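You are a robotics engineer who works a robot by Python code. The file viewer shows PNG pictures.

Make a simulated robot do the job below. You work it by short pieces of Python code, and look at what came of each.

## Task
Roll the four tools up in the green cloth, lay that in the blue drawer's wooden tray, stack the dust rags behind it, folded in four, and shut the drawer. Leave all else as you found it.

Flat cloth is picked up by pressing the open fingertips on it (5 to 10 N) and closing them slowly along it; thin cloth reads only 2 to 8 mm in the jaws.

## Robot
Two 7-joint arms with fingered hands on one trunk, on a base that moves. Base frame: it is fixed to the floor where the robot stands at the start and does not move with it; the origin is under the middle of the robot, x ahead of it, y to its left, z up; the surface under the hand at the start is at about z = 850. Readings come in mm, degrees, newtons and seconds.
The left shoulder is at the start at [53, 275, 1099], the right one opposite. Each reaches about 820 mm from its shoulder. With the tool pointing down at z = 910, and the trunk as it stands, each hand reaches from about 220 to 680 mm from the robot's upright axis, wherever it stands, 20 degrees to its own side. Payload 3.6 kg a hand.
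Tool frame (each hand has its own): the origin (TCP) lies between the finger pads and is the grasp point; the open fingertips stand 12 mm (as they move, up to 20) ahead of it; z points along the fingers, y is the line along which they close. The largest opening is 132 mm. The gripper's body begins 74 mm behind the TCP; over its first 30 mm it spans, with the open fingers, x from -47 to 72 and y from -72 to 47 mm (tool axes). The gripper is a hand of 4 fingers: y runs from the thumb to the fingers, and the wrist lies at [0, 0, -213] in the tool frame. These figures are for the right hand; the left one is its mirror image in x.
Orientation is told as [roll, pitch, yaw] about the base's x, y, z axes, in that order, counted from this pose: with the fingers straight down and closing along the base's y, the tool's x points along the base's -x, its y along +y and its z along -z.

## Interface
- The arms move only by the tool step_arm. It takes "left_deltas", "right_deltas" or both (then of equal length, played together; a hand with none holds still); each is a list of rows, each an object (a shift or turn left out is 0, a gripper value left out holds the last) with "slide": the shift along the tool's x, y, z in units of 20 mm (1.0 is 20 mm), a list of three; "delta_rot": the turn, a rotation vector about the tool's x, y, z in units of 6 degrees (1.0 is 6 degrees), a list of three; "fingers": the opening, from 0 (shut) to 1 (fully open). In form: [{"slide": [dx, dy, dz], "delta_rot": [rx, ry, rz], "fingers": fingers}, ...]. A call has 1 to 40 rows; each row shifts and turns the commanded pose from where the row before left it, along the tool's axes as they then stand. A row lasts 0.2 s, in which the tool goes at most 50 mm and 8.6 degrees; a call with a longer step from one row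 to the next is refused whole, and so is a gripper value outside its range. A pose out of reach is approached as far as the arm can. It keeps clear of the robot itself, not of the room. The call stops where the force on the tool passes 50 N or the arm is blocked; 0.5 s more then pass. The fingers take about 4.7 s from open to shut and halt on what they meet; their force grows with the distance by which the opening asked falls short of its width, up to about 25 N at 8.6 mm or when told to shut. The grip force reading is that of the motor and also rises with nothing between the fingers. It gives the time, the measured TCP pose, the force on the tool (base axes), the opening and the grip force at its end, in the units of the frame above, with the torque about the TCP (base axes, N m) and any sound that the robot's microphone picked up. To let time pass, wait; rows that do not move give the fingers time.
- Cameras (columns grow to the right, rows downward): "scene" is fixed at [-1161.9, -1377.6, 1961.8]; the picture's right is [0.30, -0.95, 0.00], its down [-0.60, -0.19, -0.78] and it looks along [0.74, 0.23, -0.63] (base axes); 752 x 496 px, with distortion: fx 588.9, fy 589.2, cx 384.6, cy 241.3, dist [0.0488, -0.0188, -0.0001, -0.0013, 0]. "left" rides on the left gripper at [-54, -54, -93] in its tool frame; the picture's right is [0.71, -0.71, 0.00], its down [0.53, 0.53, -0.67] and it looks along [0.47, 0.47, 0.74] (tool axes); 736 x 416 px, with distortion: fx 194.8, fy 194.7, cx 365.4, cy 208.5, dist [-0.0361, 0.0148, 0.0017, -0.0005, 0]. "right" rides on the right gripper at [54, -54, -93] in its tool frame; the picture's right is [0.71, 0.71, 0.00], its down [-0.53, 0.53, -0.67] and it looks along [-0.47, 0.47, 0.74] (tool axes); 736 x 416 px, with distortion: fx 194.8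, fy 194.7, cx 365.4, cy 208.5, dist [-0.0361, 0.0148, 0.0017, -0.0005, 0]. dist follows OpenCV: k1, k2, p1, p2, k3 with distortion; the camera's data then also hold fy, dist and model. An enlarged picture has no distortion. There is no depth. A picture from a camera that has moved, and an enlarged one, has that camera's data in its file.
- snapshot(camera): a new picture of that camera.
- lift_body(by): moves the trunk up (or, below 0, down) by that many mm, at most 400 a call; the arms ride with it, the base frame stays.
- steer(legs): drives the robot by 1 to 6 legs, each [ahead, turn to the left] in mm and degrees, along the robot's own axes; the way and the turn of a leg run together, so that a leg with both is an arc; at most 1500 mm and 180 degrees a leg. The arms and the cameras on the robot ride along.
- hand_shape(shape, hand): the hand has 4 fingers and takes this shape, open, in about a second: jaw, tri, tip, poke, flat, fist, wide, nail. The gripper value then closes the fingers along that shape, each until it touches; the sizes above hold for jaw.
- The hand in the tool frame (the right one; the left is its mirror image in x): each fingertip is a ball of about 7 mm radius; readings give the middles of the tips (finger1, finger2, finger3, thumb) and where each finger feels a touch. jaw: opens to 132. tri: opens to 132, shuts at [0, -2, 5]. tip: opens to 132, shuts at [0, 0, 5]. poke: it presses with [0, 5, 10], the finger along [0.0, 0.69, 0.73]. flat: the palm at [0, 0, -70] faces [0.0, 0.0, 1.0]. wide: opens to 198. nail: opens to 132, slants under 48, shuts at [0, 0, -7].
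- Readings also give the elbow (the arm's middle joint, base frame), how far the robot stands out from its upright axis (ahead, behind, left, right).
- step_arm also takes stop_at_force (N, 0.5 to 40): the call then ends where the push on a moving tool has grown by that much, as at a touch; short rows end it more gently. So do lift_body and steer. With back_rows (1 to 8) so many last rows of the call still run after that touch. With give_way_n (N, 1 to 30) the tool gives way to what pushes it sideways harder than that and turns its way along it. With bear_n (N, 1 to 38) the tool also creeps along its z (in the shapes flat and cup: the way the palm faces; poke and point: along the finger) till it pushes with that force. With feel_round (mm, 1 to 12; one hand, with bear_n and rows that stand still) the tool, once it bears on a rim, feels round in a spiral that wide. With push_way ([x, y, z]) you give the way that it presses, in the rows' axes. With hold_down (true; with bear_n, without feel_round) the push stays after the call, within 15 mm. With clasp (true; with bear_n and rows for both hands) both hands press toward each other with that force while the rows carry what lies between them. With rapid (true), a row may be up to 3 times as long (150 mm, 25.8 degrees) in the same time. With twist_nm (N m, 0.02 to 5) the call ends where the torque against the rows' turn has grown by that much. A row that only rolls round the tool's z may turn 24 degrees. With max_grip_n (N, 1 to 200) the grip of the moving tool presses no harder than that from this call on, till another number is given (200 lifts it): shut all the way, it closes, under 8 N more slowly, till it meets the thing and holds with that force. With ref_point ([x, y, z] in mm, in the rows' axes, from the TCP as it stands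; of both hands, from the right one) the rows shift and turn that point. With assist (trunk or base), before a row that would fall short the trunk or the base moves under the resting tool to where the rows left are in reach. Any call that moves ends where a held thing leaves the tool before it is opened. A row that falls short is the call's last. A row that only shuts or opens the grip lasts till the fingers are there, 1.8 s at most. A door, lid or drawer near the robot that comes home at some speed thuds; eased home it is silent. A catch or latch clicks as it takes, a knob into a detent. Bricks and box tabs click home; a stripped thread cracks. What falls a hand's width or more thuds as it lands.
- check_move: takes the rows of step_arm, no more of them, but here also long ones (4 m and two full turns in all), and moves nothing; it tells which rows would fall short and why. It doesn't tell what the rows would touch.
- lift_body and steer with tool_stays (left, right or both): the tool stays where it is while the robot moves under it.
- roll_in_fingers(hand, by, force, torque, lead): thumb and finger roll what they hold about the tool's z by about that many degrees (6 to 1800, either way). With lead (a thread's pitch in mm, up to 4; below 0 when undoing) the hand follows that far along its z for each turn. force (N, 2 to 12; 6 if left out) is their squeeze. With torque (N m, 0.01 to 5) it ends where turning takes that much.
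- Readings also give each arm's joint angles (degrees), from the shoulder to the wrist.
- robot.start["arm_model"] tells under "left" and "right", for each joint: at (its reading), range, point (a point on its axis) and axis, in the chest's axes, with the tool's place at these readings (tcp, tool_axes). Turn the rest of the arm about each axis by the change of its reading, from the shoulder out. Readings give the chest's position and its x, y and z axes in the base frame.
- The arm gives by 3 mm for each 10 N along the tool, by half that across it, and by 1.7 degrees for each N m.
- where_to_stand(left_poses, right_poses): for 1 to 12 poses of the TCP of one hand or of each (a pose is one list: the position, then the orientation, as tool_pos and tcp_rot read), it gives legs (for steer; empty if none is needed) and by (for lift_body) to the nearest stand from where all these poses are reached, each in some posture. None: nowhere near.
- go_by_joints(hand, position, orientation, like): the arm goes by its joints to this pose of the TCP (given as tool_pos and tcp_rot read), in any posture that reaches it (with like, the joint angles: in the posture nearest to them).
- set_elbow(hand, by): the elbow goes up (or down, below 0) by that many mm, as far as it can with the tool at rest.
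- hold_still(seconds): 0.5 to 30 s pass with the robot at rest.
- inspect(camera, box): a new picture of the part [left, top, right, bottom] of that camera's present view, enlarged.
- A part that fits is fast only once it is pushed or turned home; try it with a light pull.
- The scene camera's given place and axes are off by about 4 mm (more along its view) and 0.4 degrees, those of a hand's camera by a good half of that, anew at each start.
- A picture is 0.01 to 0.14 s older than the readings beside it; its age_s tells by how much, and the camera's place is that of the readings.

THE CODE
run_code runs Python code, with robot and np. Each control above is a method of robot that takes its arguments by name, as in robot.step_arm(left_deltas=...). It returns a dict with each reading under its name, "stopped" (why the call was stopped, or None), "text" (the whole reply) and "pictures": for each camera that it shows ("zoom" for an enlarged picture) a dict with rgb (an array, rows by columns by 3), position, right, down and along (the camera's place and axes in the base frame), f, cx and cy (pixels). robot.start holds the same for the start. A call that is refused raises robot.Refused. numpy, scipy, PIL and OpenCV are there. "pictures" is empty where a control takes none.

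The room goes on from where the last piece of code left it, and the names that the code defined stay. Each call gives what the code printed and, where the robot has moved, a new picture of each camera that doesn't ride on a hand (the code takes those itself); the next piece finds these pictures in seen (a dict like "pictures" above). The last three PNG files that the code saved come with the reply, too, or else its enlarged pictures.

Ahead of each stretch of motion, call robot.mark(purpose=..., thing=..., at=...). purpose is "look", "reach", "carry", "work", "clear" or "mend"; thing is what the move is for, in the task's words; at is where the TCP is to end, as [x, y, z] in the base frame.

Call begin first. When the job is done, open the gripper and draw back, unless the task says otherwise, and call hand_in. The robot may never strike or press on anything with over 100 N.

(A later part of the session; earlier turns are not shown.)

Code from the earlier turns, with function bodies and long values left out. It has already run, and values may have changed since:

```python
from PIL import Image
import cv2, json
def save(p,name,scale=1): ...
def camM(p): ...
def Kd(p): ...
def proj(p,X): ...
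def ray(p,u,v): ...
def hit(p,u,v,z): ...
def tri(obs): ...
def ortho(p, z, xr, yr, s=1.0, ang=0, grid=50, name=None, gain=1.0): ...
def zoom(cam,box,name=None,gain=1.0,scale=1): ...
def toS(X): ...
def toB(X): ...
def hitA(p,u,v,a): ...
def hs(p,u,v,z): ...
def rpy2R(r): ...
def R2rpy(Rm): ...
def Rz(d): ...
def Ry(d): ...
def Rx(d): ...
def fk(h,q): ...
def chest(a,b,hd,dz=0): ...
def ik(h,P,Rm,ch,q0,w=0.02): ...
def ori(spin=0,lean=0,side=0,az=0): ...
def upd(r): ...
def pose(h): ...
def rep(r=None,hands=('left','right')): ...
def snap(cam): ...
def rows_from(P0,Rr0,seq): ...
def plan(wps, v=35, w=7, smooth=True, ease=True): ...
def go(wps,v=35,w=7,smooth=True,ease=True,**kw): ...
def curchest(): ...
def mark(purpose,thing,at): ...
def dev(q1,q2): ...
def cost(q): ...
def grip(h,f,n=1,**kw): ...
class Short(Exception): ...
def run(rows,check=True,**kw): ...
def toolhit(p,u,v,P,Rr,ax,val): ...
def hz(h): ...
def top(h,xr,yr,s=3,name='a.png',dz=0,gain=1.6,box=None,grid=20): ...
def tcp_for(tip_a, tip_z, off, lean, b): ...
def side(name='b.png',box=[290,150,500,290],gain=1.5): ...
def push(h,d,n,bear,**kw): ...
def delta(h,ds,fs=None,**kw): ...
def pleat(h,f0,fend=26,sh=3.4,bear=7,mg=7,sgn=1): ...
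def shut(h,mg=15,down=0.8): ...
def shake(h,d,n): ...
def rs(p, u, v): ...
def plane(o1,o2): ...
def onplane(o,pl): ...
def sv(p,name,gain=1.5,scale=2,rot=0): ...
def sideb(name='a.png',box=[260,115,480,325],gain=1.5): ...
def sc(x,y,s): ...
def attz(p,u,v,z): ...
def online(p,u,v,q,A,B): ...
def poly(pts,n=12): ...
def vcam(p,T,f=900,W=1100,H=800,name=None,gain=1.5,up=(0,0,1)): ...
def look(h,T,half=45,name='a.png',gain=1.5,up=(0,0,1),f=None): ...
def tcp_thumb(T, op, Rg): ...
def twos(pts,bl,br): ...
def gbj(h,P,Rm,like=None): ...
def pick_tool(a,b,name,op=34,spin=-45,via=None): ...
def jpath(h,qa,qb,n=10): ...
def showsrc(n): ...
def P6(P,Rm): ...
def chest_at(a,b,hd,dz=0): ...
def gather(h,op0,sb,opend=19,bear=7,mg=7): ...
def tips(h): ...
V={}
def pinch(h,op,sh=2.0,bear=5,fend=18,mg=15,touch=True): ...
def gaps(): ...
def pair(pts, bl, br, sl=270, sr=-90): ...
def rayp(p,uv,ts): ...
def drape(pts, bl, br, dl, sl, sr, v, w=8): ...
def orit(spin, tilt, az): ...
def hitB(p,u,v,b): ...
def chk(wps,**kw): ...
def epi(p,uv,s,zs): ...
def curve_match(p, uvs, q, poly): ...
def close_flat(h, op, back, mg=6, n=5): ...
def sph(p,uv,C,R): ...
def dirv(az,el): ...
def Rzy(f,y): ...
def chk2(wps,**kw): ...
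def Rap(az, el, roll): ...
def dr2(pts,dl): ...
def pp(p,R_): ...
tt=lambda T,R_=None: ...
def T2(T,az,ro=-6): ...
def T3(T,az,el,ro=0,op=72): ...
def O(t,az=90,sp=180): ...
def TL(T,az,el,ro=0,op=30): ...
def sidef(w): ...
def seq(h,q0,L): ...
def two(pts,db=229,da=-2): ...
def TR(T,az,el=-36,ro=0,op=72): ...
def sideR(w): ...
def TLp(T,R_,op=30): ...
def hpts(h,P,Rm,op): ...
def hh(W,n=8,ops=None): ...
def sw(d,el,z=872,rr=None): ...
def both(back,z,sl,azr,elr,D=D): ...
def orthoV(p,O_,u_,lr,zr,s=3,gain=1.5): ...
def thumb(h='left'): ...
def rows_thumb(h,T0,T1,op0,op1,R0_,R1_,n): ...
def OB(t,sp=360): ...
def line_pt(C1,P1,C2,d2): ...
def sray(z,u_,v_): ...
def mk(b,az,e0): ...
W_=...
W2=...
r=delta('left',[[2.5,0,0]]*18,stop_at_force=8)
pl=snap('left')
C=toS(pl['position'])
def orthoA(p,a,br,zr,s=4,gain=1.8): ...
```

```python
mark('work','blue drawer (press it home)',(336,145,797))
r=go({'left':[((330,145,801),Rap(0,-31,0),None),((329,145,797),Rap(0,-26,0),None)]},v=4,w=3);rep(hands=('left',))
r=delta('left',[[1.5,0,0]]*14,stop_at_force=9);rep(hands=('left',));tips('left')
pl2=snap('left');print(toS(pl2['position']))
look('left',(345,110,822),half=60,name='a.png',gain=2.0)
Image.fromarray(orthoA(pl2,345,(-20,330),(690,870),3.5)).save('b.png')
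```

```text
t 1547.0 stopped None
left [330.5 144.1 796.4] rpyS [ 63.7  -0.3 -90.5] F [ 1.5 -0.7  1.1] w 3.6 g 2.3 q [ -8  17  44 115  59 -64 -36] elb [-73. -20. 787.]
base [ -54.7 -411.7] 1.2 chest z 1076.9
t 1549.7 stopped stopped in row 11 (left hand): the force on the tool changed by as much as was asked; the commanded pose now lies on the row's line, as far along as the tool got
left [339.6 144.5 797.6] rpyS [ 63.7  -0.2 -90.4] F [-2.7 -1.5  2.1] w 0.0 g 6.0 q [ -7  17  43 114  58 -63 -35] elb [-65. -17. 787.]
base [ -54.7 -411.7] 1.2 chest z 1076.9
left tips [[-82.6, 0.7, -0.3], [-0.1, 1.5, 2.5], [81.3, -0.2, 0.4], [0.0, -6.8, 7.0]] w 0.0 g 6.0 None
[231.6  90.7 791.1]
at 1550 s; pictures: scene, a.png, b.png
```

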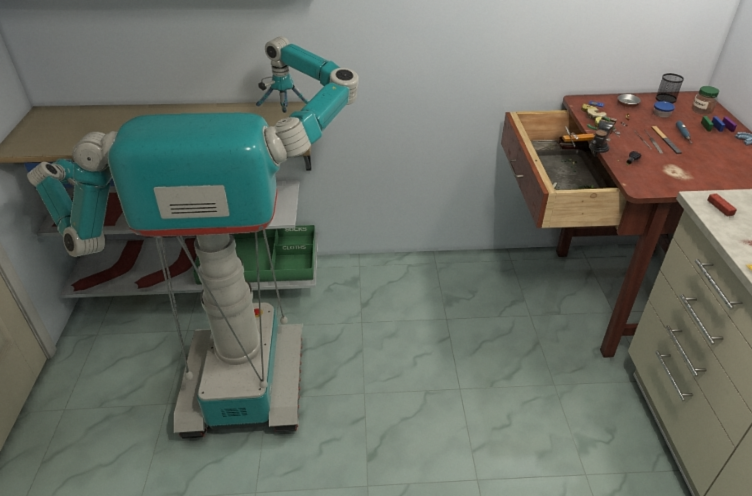

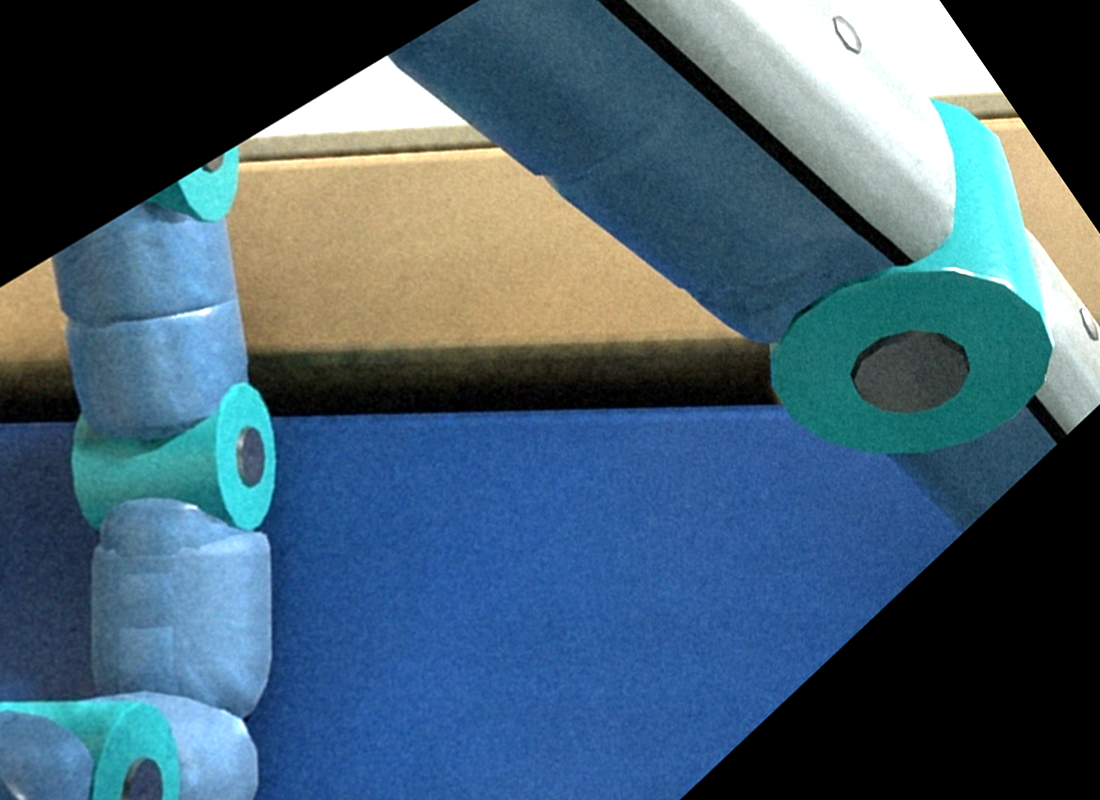

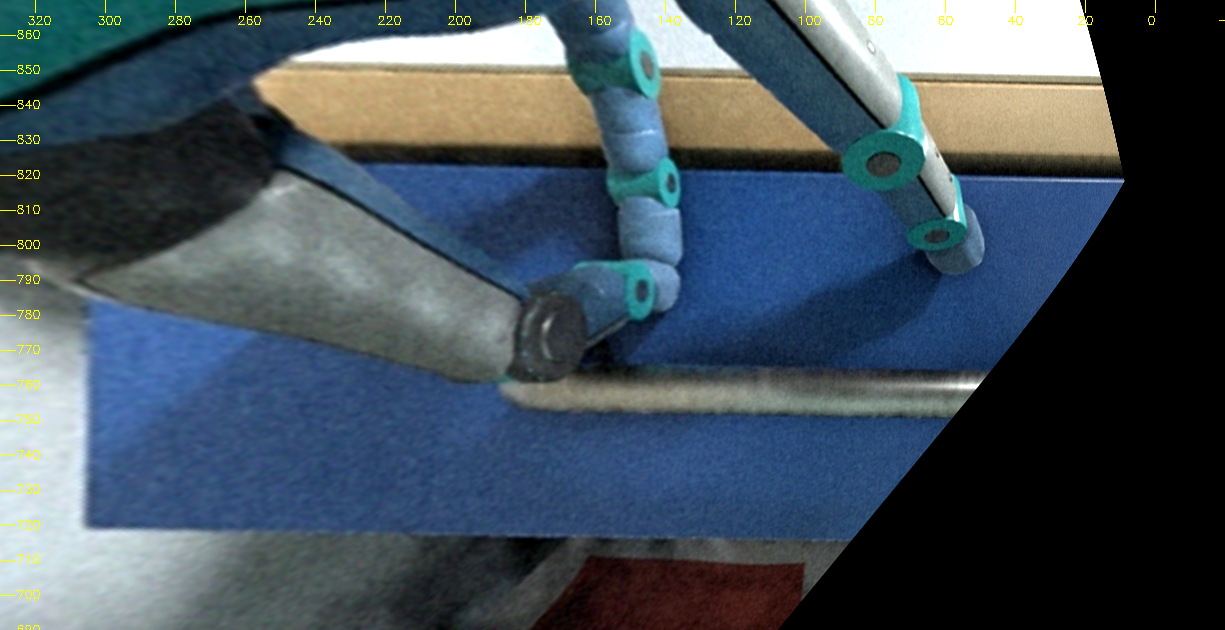

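```python
mark('clear','blue drawer',(200,130,880))
W={'left':[((300,144,802),Rap(0,-27,0),None),((255,140,830),Rap(0,-32,0),60),((200,135,880),Rap(0,-40,0),110)],
   'right':[((430,-620,985),ori(270),60),((390,-620,995),ori(270),110),((340,-620,1005),ori(270),110)]}
print(chk2(W,v=14,w=4))
r=go(W,v=[12,12,10],w=4,max_grip_n=200);r=upd(robot.hold_still(seconds=2.0));rep()
pl=snap('left');Image.fromarray(np.clip(pl['rgb']*1.5,0,255).astype(np.uint8)).resize((1104,624)).save('a.png')
zs=zoom('scene',[0,90,340,310],'b.png',gain=1.6,scale=1.6)
Image.fromarray(orthoA(pl,345,(-130,330),(690,870),2.6)).save('c.png')
```

```text
(13, 'every row is in reach')
t 1555.5 stopped None
left [201.5 134.4 879.1] rpyS [ 50.2  -0.1 -89.9] F [ 1.4 -0.8  1.1] w 109.1 g 0.0 q [-24  27  59 136  71 -84 -17] elb [-162.   26.  838.]
right [ 339.9 -620.3 1004.8] rpyS [  0.2   0.  -90.1] F [-0.7  0.1  1.5] w 108.4 g 0.1 q [  90   66  -58  118  107 -100   75] elb [ 239. -886. 1160.]
base [ -54.7 -411.7] 1.2 chest z 1077.0
at 1556 s; pictures: scene, a.png, b.png, c.png
```

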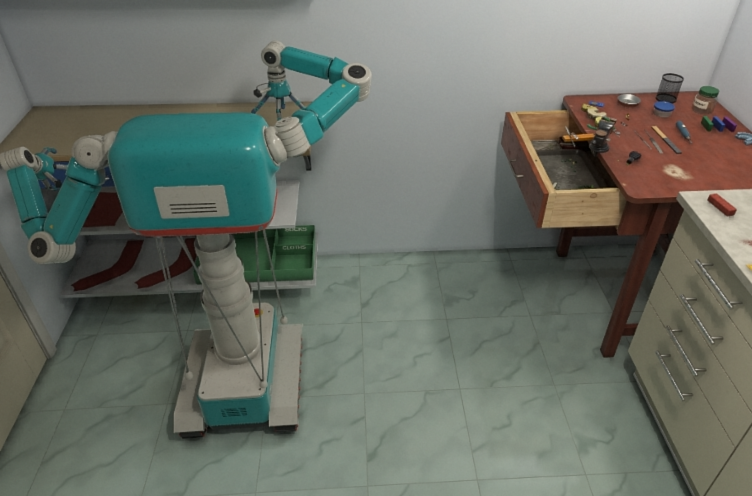

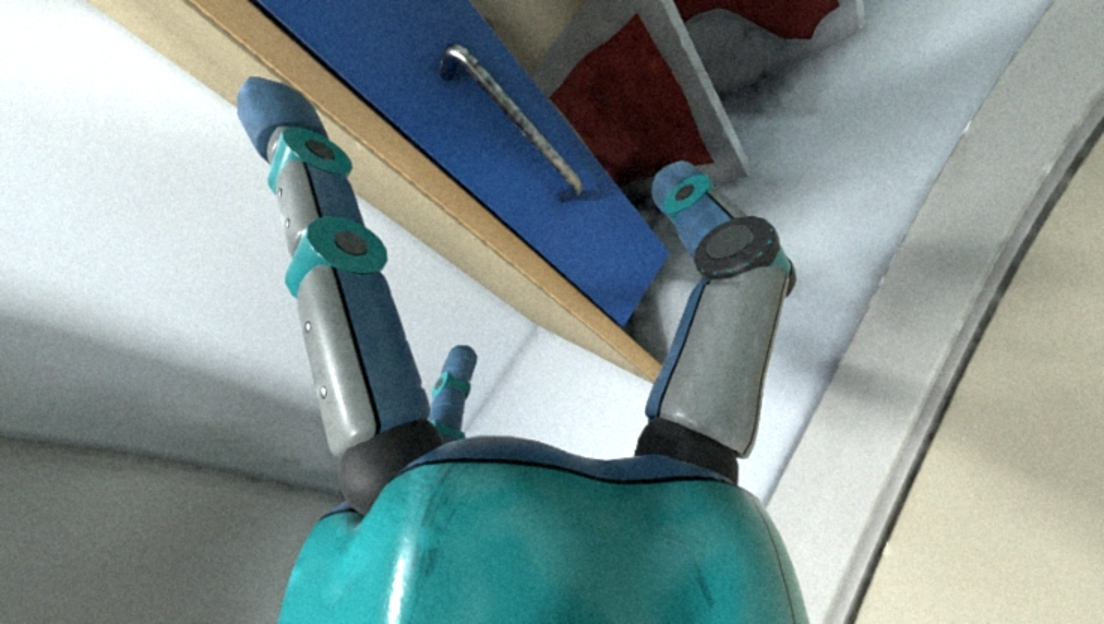

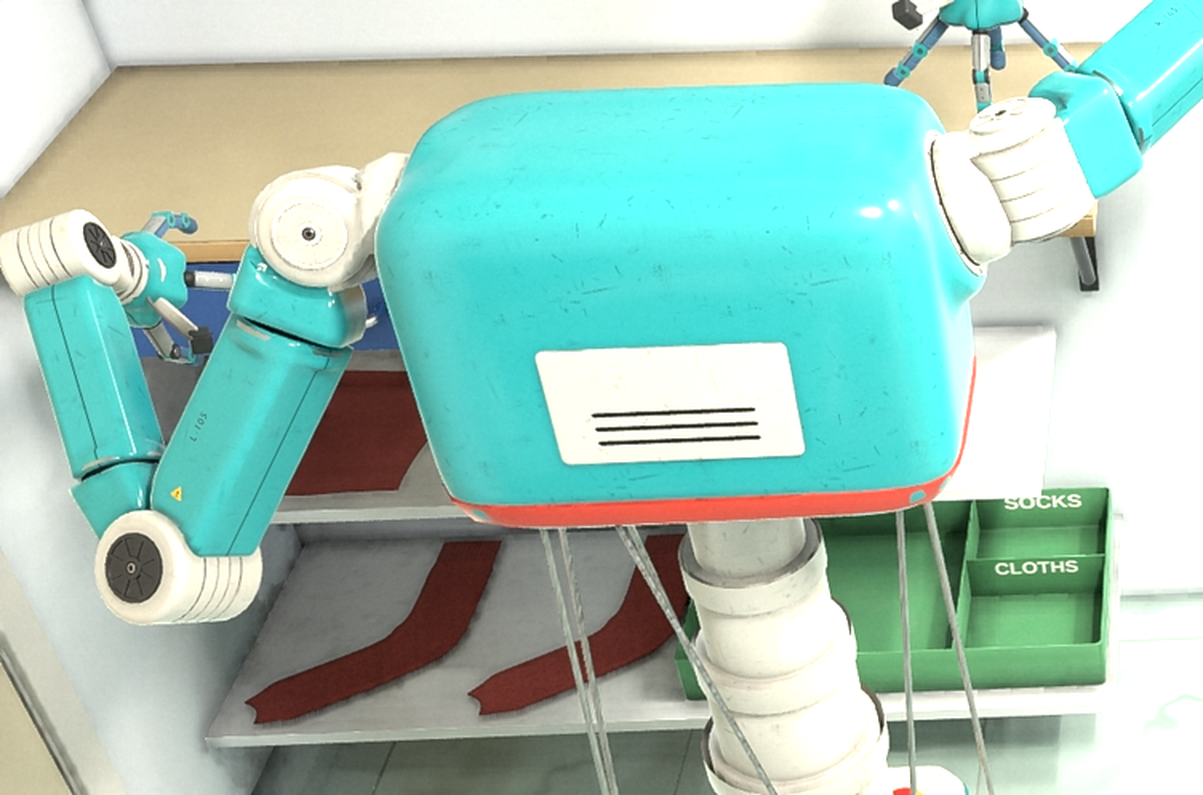

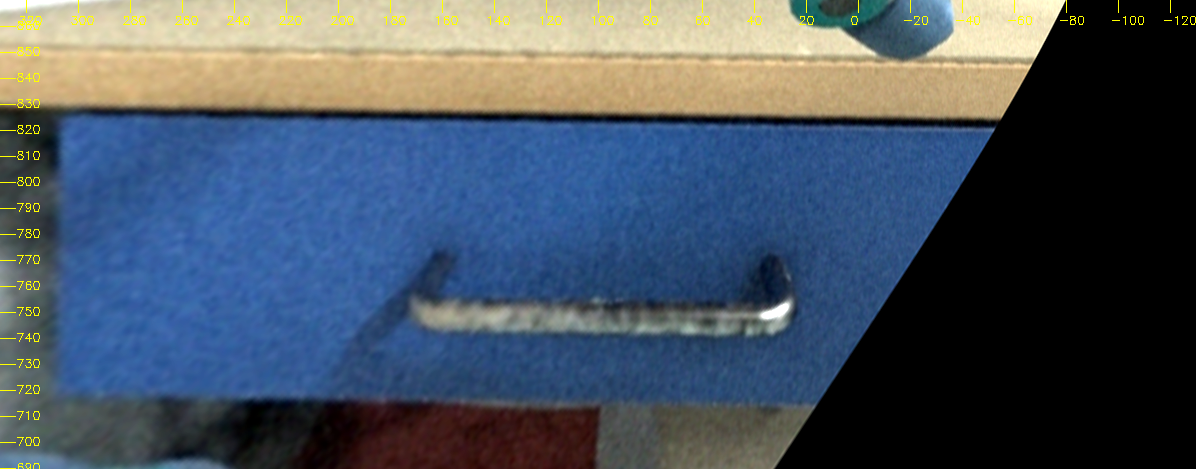

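Request:
hand_in()

```text
Handed in.
```

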